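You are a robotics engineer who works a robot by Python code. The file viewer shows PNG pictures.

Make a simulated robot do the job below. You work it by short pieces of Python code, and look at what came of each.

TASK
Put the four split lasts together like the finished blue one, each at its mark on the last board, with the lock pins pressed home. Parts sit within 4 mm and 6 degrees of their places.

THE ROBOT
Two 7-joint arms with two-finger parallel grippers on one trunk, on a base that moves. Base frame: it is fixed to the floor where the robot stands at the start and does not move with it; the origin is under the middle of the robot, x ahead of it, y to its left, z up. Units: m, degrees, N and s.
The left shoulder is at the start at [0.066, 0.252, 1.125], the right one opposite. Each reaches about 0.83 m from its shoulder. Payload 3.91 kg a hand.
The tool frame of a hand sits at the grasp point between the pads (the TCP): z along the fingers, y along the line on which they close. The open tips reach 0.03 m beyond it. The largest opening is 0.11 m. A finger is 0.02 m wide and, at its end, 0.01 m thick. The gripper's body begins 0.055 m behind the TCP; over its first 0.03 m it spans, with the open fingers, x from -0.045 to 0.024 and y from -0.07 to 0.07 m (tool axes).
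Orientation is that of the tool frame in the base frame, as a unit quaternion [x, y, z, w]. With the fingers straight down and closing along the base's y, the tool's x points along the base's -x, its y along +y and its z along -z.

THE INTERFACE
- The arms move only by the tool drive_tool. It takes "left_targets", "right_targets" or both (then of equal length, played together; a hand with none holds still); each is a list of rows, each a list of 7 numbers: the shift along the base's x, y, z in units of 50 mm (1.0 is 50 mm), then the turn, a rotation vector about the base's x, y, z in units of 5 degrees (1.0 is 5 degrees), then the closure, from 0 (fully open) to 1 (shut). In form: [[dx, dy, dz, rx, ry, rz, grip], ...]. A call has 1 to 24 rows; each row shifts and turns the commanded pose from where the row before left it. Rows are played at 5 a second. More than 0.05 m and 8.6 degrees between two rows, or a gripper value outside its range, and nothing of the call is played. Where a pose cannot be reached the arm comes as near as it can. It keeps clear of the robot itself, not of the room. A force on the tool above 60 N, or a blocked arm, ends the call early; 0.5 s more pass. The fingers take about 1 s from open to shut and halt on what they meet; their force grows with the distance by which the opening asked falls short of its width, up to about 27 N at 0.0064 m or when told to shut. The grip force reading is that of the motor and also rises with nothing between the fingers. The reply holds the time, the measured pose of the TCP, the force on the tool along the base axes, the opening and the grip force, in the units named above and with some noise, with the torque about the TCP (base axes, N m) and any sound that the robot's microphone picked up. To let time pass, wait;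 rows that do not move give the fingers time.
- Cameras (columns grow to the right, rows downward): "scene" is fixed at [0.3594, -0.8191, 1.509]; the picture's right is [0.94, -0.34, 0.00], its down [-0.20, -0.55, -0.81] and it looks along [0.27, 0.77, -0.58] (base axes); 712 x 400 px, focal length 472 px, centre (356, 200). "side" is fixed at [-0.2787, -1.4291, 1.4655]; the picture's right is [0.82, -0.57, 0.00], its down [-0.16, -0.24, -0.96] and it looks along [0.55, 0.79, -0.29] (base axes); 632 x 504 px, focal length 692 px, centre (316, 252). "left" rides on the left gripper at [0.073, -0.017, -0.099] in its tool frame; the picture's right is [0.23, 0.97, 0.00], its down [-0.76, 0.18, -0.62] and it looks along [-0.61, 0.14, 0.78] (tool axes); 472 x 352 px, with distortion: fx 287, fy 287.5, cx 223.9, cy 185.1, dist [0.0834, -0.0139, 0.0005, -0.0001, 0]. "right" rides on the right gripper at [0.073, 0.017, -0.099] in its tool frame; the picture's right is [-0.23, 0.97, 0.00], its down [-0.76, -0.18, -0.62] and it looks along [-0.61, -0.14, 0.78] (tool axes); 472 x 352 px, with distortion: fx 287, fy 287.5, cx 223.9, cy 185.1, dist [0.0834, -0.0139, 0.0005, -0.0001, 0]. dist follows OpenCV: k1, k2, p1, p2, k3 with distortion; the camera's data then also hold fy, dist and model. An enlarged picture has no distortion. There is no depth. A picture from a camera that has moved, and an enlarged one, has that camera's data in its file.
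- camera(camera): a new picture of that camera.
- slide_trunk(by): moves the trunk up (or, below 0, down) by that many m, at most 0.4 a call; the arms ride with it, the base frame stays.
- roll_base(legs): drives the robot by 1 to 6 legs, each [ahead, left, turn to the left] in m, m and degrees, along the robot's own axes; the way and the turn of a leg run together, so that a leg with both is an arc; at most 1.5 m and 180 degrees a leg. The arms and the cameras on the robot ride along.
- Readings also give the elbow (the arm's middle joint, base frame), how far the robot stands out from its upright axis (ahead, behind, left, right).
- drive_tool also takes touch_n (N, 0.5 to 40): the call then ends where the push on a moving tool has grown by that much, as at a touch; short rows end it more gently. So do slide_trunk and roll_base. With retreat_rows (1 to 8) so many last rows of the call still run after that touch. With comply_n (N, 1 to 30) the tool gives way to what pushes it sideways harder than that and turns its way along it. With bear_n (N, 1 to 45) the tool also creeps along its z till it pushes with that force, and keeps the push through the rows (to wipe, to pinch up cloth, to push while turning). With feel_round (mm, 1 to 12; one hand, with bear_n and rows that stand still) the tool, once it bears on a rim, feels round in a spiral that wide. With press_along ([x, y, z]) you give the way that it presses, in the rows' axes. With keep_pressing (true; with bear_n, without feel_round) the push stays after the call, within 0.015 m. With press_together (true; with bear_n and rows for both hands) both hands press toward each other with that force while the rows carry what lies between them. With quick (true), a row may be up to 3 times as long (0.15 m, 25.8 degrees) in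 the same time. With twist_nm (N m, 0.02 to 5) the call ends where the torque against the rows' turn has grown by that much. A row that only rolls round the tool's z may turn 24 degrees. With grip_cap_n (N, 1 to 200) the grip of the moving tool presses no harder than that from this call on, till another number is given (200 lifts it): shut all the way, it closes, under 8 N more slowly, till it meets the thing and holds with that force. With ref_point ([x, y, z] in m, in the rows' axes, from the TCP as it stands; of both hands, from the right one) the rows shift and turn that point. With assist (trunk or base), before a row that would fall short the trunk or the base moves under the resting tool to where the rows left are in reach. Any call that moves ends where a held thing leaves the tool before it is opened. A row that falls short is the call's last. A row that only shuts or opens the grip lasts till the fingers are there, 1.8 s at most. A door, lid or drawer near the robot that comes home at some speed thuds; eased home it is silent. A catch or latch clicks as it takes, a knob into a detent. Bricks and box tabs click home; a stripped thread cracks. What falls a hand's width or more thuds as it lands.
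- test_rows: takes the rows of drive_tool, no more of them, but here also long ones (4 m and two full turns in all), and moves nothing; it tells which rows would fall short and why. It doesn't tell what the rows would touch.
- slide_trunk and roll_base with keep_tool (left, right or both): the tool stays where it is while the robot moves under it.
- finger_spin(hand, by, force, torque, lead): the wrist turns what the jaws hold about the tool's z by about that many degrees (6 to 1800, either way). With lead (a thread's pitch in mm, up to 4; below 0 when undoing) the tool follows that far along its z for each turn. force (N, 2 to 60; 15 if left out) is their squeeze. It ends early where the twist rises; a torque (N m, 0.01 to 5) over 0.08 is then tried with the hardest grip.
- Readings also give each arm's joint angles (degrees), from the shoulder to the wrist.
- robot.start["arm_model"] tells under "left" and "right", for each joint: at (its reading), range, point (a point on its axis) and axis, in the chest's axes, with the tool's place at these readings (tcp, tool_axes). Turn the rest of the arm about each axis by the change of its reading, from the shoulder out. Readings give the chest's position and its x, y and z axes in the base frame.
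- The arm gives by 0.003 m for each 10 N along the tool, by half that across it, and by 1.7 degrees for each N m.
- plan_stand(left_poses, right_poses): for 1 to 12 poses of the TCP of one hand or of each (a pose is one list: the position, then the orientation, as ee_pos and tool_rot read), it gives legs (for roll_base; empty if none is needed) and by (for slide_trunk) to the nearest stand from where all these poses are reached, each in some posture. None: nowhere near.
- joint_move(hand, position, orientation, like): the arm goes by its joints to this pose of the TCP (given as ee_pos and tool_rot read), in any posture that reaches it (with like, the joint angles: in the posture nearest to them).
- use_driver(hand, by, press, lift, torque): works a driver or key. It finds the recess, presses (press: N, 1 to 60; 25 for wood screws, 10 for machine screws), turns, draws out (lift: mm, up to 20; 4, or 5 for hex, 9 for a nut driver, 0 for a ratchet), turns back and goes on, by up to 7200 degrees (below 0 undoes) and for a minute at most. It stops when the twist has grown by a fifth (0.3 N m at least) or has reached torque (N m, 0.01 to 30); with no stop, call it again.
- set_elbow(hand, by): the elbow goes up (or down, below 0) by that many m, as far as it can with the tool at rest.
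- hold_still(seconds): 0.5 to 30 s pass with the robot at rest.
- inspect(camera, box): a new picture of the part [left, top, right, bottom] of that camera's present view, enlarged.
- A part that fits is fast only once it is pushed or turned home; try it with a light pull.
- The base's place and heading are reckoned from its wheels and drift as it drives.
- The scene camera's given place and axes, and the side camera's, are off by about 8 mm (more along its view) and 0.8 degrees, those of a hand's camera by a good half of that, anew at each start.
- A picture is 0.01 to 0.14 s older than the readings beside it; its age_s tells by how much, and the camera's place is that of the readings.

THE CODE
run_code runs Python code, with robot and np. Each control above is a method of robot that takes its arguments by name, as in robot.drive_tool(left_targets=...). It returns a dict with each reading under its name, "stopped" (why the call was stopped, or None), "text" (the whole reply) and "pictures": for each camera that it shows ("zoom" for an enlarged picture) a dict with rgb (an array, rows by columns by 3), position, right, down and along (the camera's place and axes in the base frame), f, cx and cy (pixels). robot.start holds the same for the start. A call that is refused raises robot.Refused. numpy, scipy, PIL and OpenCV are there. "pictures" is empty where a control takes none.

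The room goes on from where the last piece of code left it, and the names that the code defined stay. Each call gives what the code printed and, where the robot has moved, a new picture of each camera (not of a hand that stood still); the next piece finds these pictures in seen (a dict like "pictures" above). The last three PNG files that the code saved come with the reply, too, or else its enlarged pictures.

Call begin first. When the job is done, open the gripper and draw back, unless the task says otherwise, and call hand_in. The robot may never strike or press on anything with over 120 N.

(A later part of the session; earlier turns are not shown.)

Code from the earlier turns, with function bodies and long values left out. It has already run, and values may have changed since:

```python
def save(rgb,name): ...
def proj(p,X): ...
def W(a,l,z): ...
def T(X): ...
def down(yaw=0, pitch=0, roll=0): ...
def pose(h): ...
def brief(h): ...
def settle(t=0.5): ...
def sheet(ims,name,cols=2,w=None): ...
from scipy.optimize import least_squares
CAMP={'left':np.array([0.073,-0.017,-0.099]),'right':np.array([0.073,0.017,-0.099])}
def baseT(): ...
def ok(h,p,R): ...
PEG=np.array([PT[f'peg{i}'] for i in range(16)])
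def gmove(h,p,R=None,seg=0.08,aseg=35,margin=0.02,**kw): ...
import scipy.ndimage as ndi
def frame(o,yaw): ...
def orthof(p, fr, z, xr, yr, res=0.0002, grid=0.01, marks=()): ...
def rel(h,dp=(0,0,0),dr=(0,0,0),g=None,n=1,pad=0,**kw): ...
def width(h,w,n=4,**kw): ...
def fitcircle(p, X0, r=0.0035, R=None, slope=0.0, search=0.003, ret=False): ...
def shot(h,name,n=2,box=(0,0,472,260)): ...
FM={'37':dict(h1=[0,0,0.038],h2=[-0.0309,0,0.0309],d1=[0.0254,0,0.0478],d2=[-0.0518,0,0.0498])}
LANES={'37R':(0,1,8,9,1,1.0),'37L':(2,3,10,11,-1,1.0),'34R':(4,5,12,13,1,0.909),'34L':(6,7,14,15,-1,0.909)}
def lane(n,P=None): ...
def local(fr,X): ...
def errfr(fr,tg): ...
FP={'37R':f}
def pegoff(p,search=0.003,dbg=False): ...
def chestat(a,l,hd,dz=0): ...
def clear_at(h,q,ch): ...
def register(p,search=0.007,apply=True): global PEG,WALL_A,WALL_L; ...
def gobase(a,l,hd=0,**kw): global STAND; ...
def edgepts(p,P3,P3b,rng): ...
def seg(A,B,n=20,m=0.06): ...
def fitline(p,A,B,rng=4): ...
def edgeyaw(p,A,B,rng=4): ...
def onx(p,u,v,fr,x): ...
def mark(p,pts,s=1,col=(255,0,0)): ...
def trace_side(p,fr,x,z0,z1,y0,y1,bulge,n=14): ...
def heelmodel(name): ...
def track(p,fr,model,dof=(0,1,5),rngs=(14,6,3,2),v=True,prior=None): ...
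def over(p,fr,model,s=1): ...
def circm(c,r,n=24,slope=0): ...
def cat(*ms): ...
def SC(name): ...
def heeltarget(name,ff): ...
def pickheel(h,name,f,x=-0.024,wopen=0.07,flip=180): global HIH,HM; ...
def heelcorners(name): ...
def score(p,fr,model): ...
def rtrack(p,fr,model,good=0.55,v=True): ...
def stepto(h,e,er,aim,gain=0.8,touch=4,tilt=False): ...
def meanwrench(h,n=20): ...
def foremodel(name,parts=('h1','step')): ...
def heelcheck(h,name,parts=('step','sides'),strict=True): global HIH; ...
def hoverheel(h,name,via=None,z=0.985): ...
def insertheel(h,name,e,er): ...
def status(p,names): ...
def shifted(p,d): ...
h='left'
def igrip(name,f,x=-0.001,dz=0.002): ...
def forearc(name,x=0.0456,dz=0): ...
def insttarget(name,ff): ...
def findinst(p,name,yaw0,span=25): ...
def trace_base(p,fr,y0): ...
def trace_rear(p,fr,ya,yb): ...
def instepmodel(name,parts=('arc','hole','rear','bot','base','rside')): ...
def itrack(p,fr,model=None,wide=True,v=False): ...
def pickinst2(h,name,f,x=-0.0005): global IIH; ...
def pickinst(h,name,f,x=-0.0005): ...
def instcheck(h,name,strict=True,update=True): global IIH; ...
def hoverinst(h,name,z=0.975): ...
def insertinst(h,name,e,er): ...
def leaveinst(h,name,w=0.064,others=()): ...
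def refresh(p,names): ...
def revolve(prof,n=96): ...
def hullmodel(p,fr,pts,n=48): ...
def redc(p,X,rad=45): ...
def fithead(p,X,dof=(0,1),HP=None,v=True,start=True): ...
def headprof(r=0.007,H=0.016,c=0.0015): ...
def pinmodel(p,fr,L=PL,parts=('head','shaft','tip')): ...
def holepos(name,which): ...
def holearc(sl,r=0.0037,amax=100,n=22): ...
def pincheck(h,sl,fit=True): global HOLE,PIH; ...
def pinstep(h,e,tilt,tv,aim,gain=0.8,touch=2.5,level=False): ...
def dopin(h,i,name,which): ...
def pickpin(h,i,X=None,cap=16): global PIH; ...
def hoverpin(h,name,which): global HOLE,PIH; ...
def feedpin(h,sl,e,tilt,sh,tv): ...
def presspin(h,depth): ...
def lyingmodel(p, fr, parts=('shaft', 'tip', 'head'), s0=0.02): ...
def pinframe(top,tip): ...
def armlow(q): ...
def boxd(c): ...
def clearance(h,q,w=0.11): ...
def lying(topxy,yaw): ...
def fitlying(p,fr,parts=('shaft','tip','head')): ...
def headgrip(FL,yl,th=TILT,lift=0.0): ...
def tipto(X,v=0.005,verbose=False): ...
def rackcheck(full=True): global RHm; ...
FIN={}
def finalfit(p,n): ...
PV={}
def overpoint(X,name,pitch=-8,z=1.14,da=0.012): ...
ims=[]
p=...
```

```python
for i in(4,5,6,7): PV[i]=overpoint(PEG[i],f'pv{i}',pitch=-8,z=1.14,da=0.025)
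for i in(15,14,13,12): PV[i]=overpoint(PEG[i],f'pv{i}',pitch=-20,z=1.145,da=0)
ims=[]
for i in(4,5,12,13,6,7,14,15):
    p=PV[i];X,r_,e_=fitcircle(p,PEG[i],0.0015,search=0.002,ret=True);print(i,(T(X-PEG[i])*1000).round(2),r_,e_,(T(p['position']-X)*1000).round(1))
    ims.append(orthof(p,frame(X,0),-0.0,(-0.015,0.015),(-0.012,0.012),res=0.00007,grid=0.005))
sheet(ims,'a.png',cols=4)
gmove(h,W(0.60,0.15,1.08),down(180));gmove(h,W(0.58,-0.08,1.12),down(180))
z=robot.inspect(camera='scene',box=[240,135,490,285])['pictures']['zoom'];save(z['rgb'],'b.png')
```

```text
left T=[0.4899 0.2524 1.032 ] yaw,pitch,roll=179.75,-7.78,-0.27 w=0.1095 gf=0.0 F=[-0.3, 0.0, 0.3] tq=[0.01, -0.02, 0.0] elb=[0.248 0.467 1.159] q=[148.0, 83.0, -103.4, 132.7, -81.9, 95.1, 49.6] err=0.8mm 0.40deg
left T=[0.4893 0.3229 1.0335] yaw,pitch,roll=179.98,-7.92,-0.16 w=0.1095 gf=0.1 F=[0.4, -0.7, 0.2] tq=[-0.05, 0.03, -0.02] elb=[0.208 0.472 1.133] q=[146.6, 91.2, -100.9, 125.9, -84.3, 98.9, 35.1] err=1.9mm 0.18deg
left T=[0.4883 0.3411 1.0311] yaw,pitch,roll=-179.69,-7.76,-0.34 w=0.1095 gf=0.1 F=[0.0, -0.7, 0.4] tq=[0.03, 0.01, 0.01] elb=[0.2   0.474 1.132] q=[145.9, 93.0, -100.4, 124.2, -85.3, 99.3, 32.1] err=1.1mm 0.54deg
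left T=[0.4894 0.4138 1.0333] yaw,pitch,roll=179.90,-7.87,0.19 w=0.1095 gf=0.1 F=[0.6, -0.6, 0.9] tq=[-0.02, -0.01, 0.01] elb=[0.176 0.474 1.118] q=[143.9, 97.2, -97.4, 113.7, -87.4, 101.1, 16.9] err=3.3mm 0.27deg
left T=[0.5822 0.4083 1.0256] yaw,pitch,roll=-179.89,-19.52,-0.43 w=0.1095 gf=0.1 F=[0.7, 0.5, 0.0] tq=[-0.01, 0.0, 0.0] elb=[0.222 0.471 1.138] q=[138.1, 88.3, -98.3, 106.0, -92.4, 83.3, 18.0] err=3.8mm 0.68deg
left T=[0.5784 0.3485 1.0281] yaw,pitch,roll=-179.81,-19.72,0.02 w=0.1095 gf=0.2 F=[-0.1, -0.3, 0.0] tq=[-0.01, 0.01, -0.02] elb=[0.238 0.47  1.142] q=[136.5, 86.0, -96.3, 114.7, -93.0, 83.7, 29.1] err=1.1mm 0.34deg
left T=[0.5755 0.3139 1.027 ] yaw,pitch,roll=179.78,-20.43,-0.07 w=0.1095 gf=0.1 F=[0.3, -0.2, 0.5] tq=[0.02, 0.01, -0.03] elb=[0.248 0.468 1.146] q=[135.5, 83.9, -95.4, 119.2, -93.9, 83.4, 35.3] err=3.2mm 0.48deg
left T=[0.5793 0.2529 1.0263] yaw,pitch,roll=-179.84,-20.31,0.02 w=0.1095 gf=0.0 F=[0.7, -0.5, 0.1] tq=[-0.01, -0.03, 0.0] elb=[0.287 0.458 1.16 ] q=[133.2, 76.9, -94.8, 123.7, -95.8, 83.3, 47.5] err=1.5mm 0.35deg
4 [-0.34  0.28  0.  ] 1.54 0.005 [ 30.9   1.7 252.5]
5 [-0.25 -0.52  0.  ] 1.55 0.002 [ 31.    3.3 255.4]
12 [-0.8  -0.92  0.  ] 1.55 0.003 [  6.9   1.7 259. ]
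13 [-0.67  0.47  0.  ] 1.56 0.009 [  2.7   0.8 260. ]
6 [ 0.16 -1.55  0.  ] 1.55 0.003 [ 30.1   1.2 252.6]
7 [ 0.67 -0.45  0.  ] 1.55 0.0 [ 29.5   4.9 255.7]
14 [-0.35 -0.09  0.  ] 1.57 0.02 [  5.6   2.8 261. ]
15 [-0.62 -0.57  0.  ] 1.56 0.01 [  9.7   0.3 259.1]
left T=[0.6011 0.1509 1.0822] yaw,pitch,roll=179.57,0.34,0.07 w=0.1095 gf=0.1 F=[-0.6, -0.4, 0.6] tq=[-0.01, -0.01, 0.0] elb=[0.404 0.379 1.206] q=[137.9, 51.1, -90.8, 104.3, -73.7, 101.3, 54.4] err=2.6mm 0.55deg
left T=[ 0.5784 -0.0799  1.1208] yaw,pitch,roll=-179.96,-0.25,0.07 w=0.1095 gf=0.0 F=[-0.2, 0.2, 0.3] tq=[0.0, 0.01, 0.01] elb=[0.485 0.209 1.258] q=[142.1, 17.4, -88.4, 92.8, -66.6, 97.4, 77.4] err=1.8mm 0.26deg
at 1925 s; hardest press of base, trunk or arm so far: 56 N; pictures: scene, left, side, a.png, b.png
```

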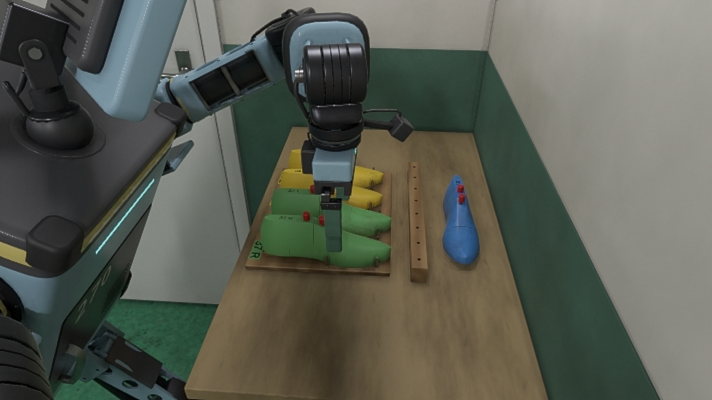

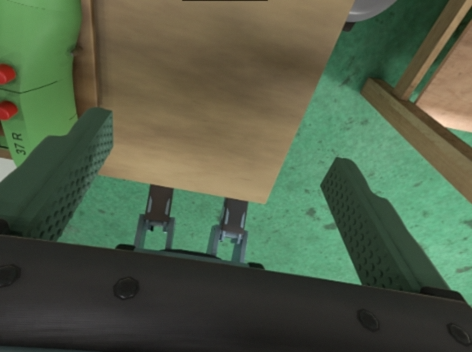

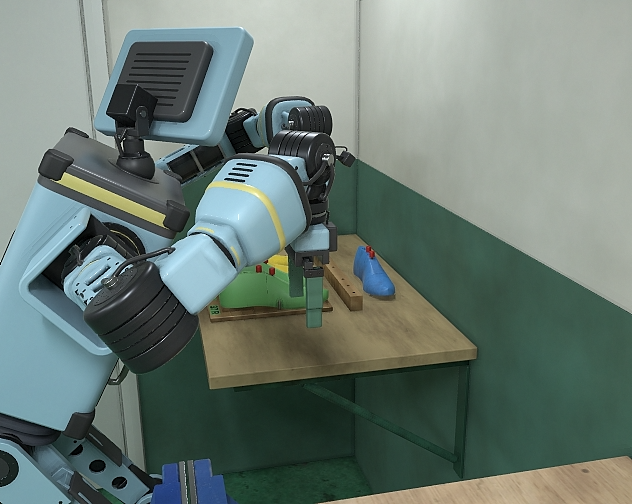

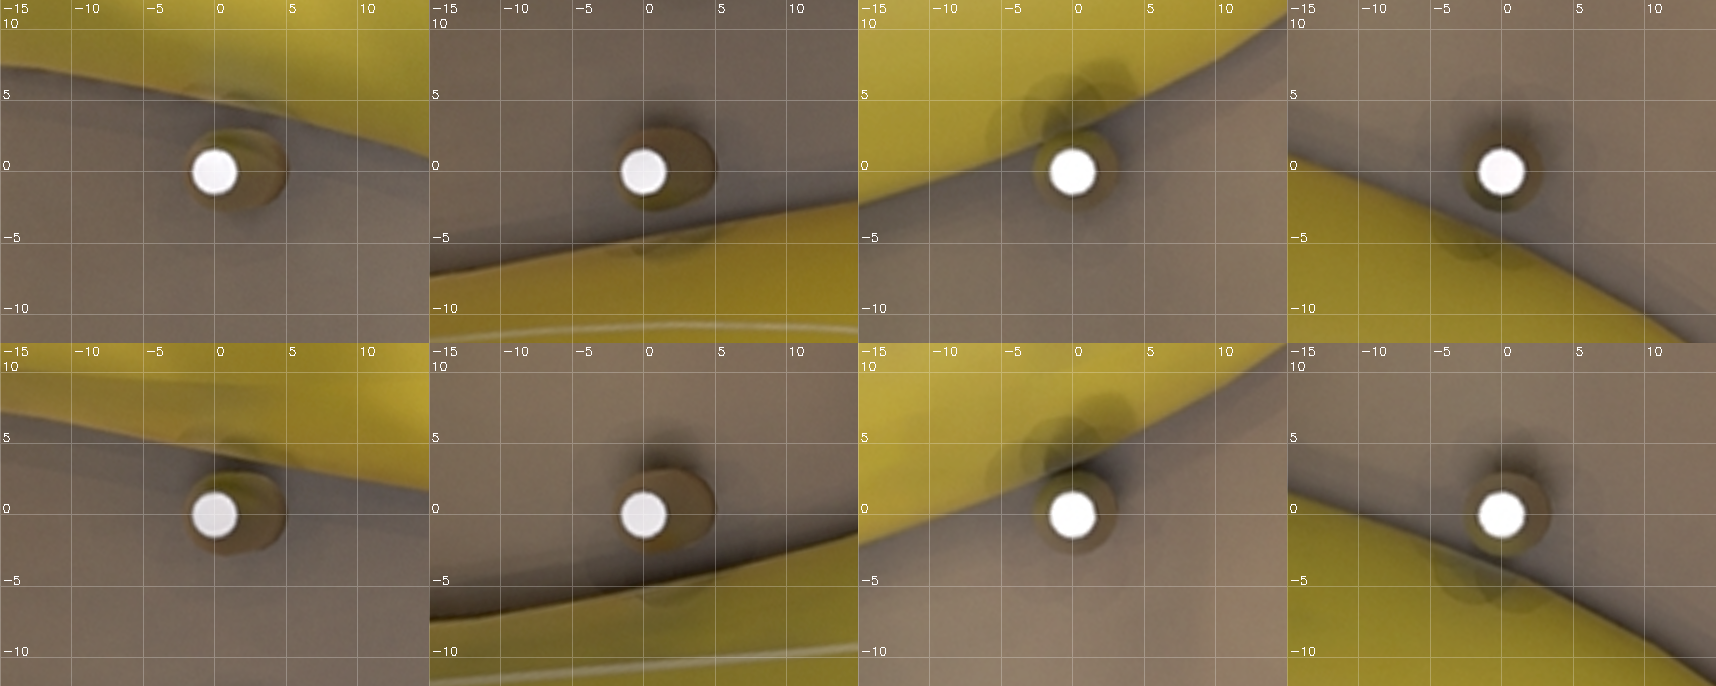

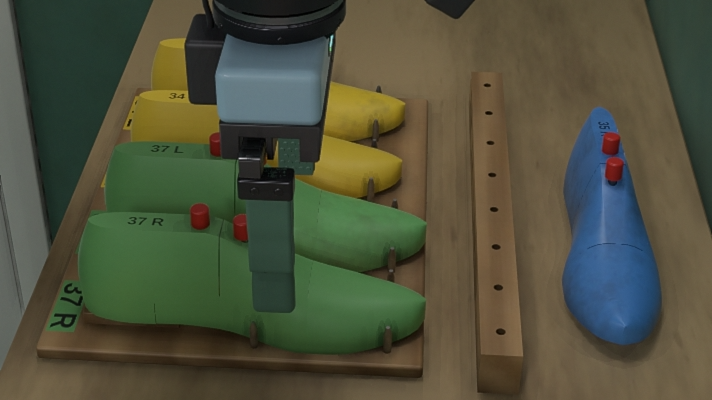

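```python
b=baseT();gobase(b[0]-0.2,b[1],b[2])
settle(3)
print(brief('left'));print(brief('right'))
z=robot.inspect(camera='scene',box=[240,135,490,285])['pictures']['zoom'];save(z['rgb'],'a.png')
z1=robot.inspect(camera='scene',box=[285,140,355,185])['pictures']['zoom'];z2=robot.inspect(camera='scene',box=[280,180,350,235])['pictures']['zoom']
z3=robot.inspect(camera='side',box=[235,235,305,290])['pictures']['zoom'];z4=robot.inspect(camera='side',box=[335,235,405,290])['pictures']['zoom']
sheet([z1,z2,z3,z4],'b.png')
s0=robot.start['pictures']['scene']['rgb'];s1=robot.camera(camera='scene')['pictures']['scene']['rgb']
def bluec(im):
    im=im.astype(float);m=(im[...,2]>1.6*im[...,0]+10);m[:,:435]=0;m[:165]=0;m[280:]=0;m[:,490:]=0;return np.round(ndi.center_of_mass(m),1),m.sum()
print(bluec(s0),bluec(s1));sheet([s0,s1],'c.png')
```

```text
base [-0.0809 -0.1102 -0.1   ] stand 9 [0.558, 0.295, 0.383, 0.644]
left T=[ 0.3788 -0.0796  1.121 ] yaw,pitch,roll=179.82,-0.25,0.07 w=0.1095 gf=0.0 F=[0.3, 1.0, 0.4] tq=[0.0, 0.01, 0.02] elb=[0.286 0.211 1.259] q=[142.1, 17.4, -88.4, 92.8, -66.6, 97.3, 77.4]
right T=[ 0.268  -0.5212  1.1291] yaw,pitch,roll=-0.43,0.22,0.05 w=0.1101 gf=0.1 F=[-1.4, -0.7, 0.1] tq=[0.0, -0.02, -0.01] elb=[ 0.048 -0.687  1.179] q=[159.9, 80.6, -98.2, 119.0, 113.3, -115.1, 43.2]
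(array([227.9, 459.4]), np.int64(1842)) (array([227.8, 459.4]), np.int64(1850))
at 1931 s; hardest press of base, trunk or arm so far: 56 N; pictures: scene, right, left, side, a.png, b.png, c.png
```

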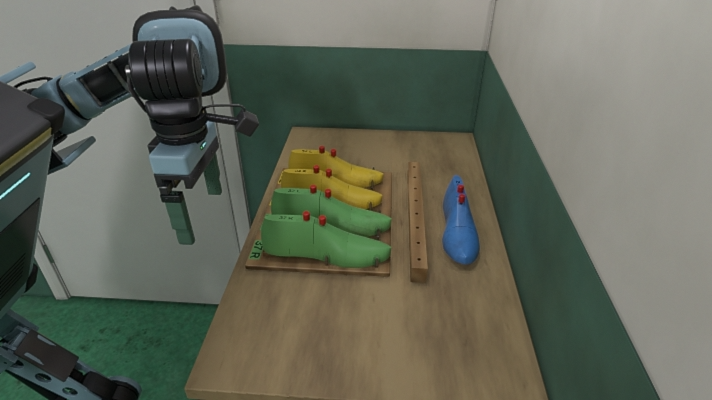

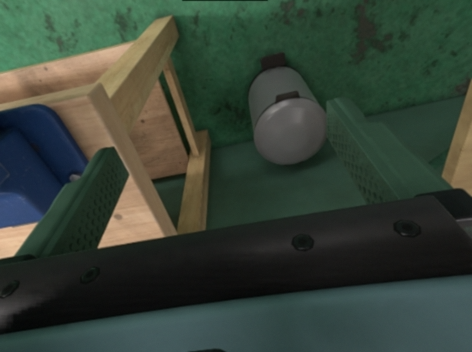

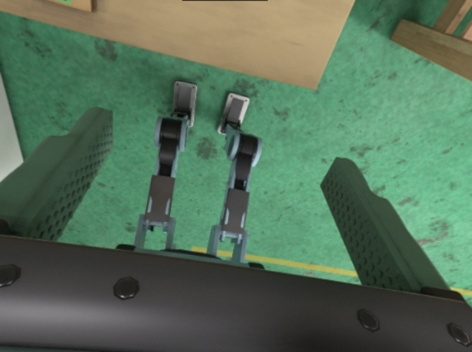

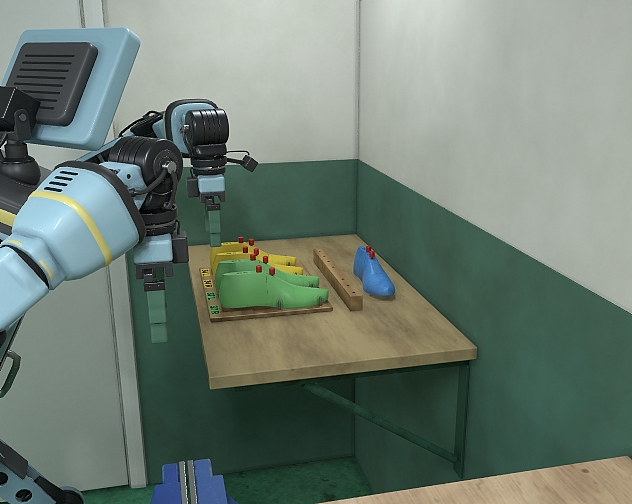

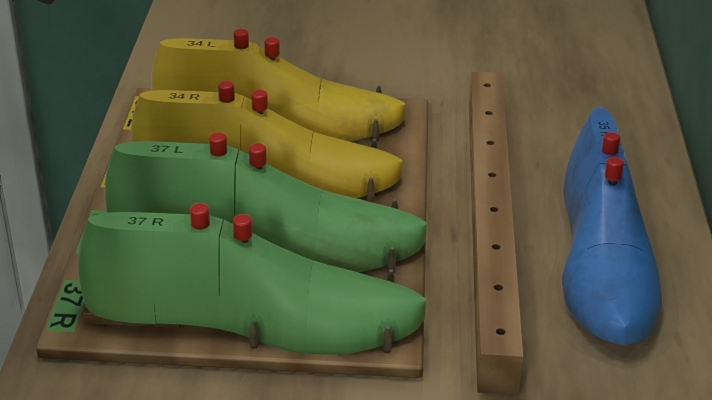

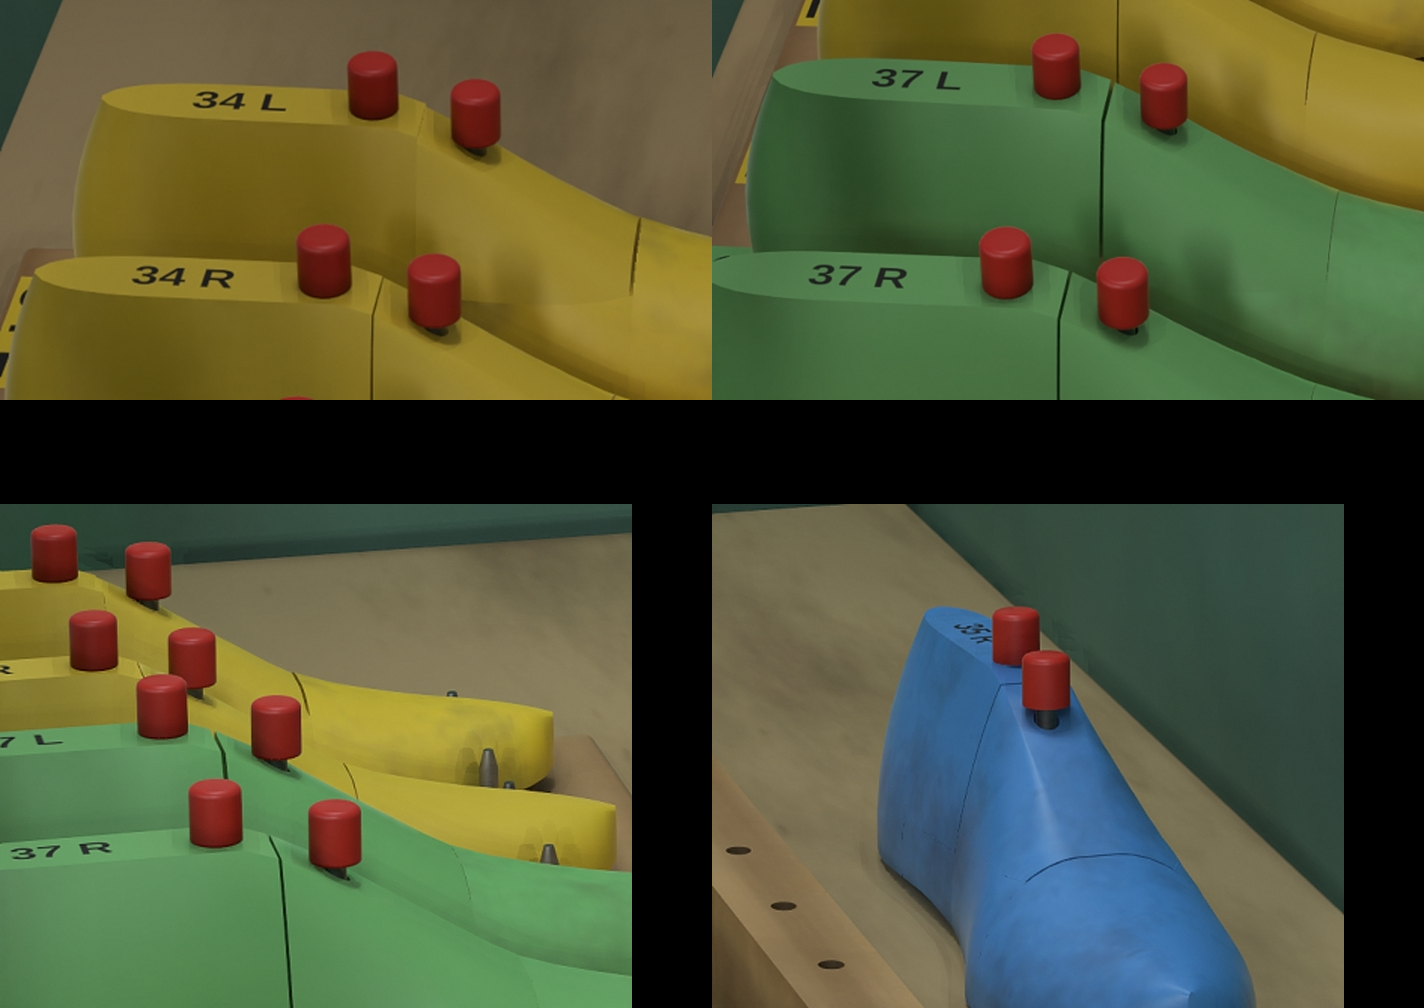

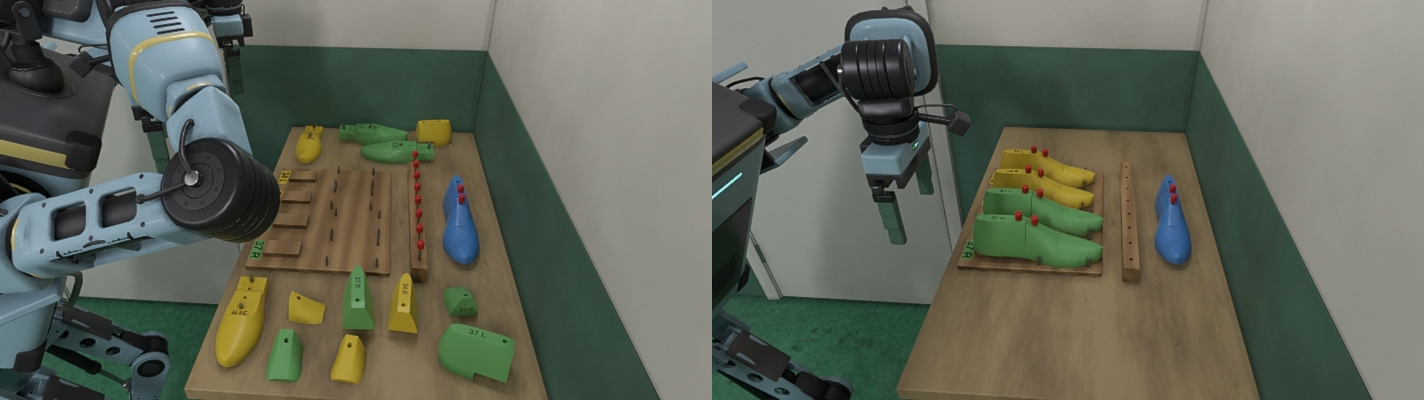

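```python
from PIL import Image
r = robot.camera(camera="scene")
Image.fromarray(r["pictures"]["scene"]["rgb"]).save("final_scene.png")
print(r["text"][:1500])
r = robot.camera(camera="side")
Image.fromarray(r["pictures"]["side"]["rgb"]).save("final_side.png")
```

```text
taken
at 1931 s; hardest press of base, trunk or arm so far: 56 N; pictures: final_scene.png, final_side.png
```

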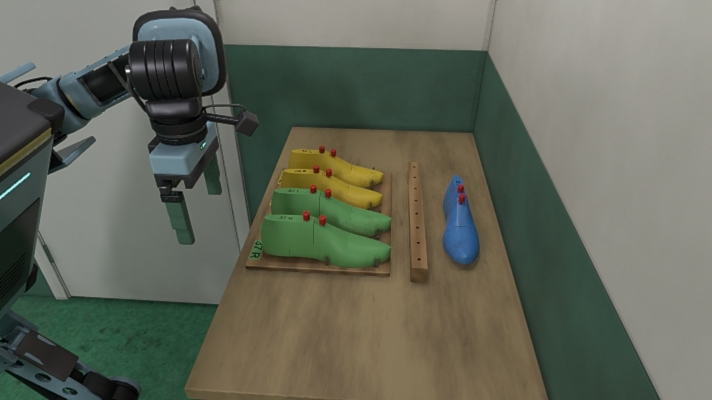

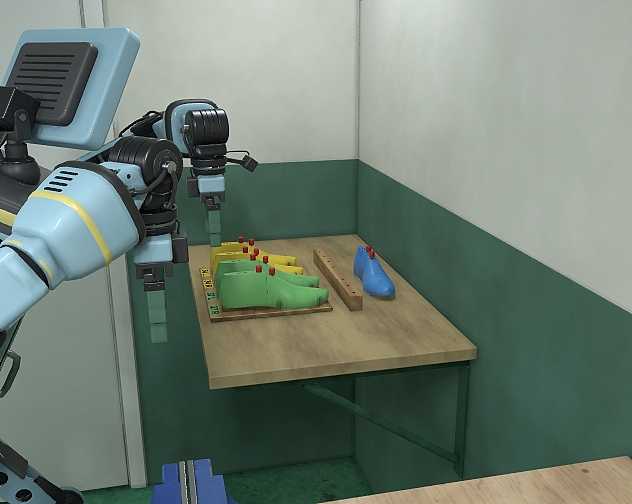

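Request:
hand_in()

```text
Handed in.
```

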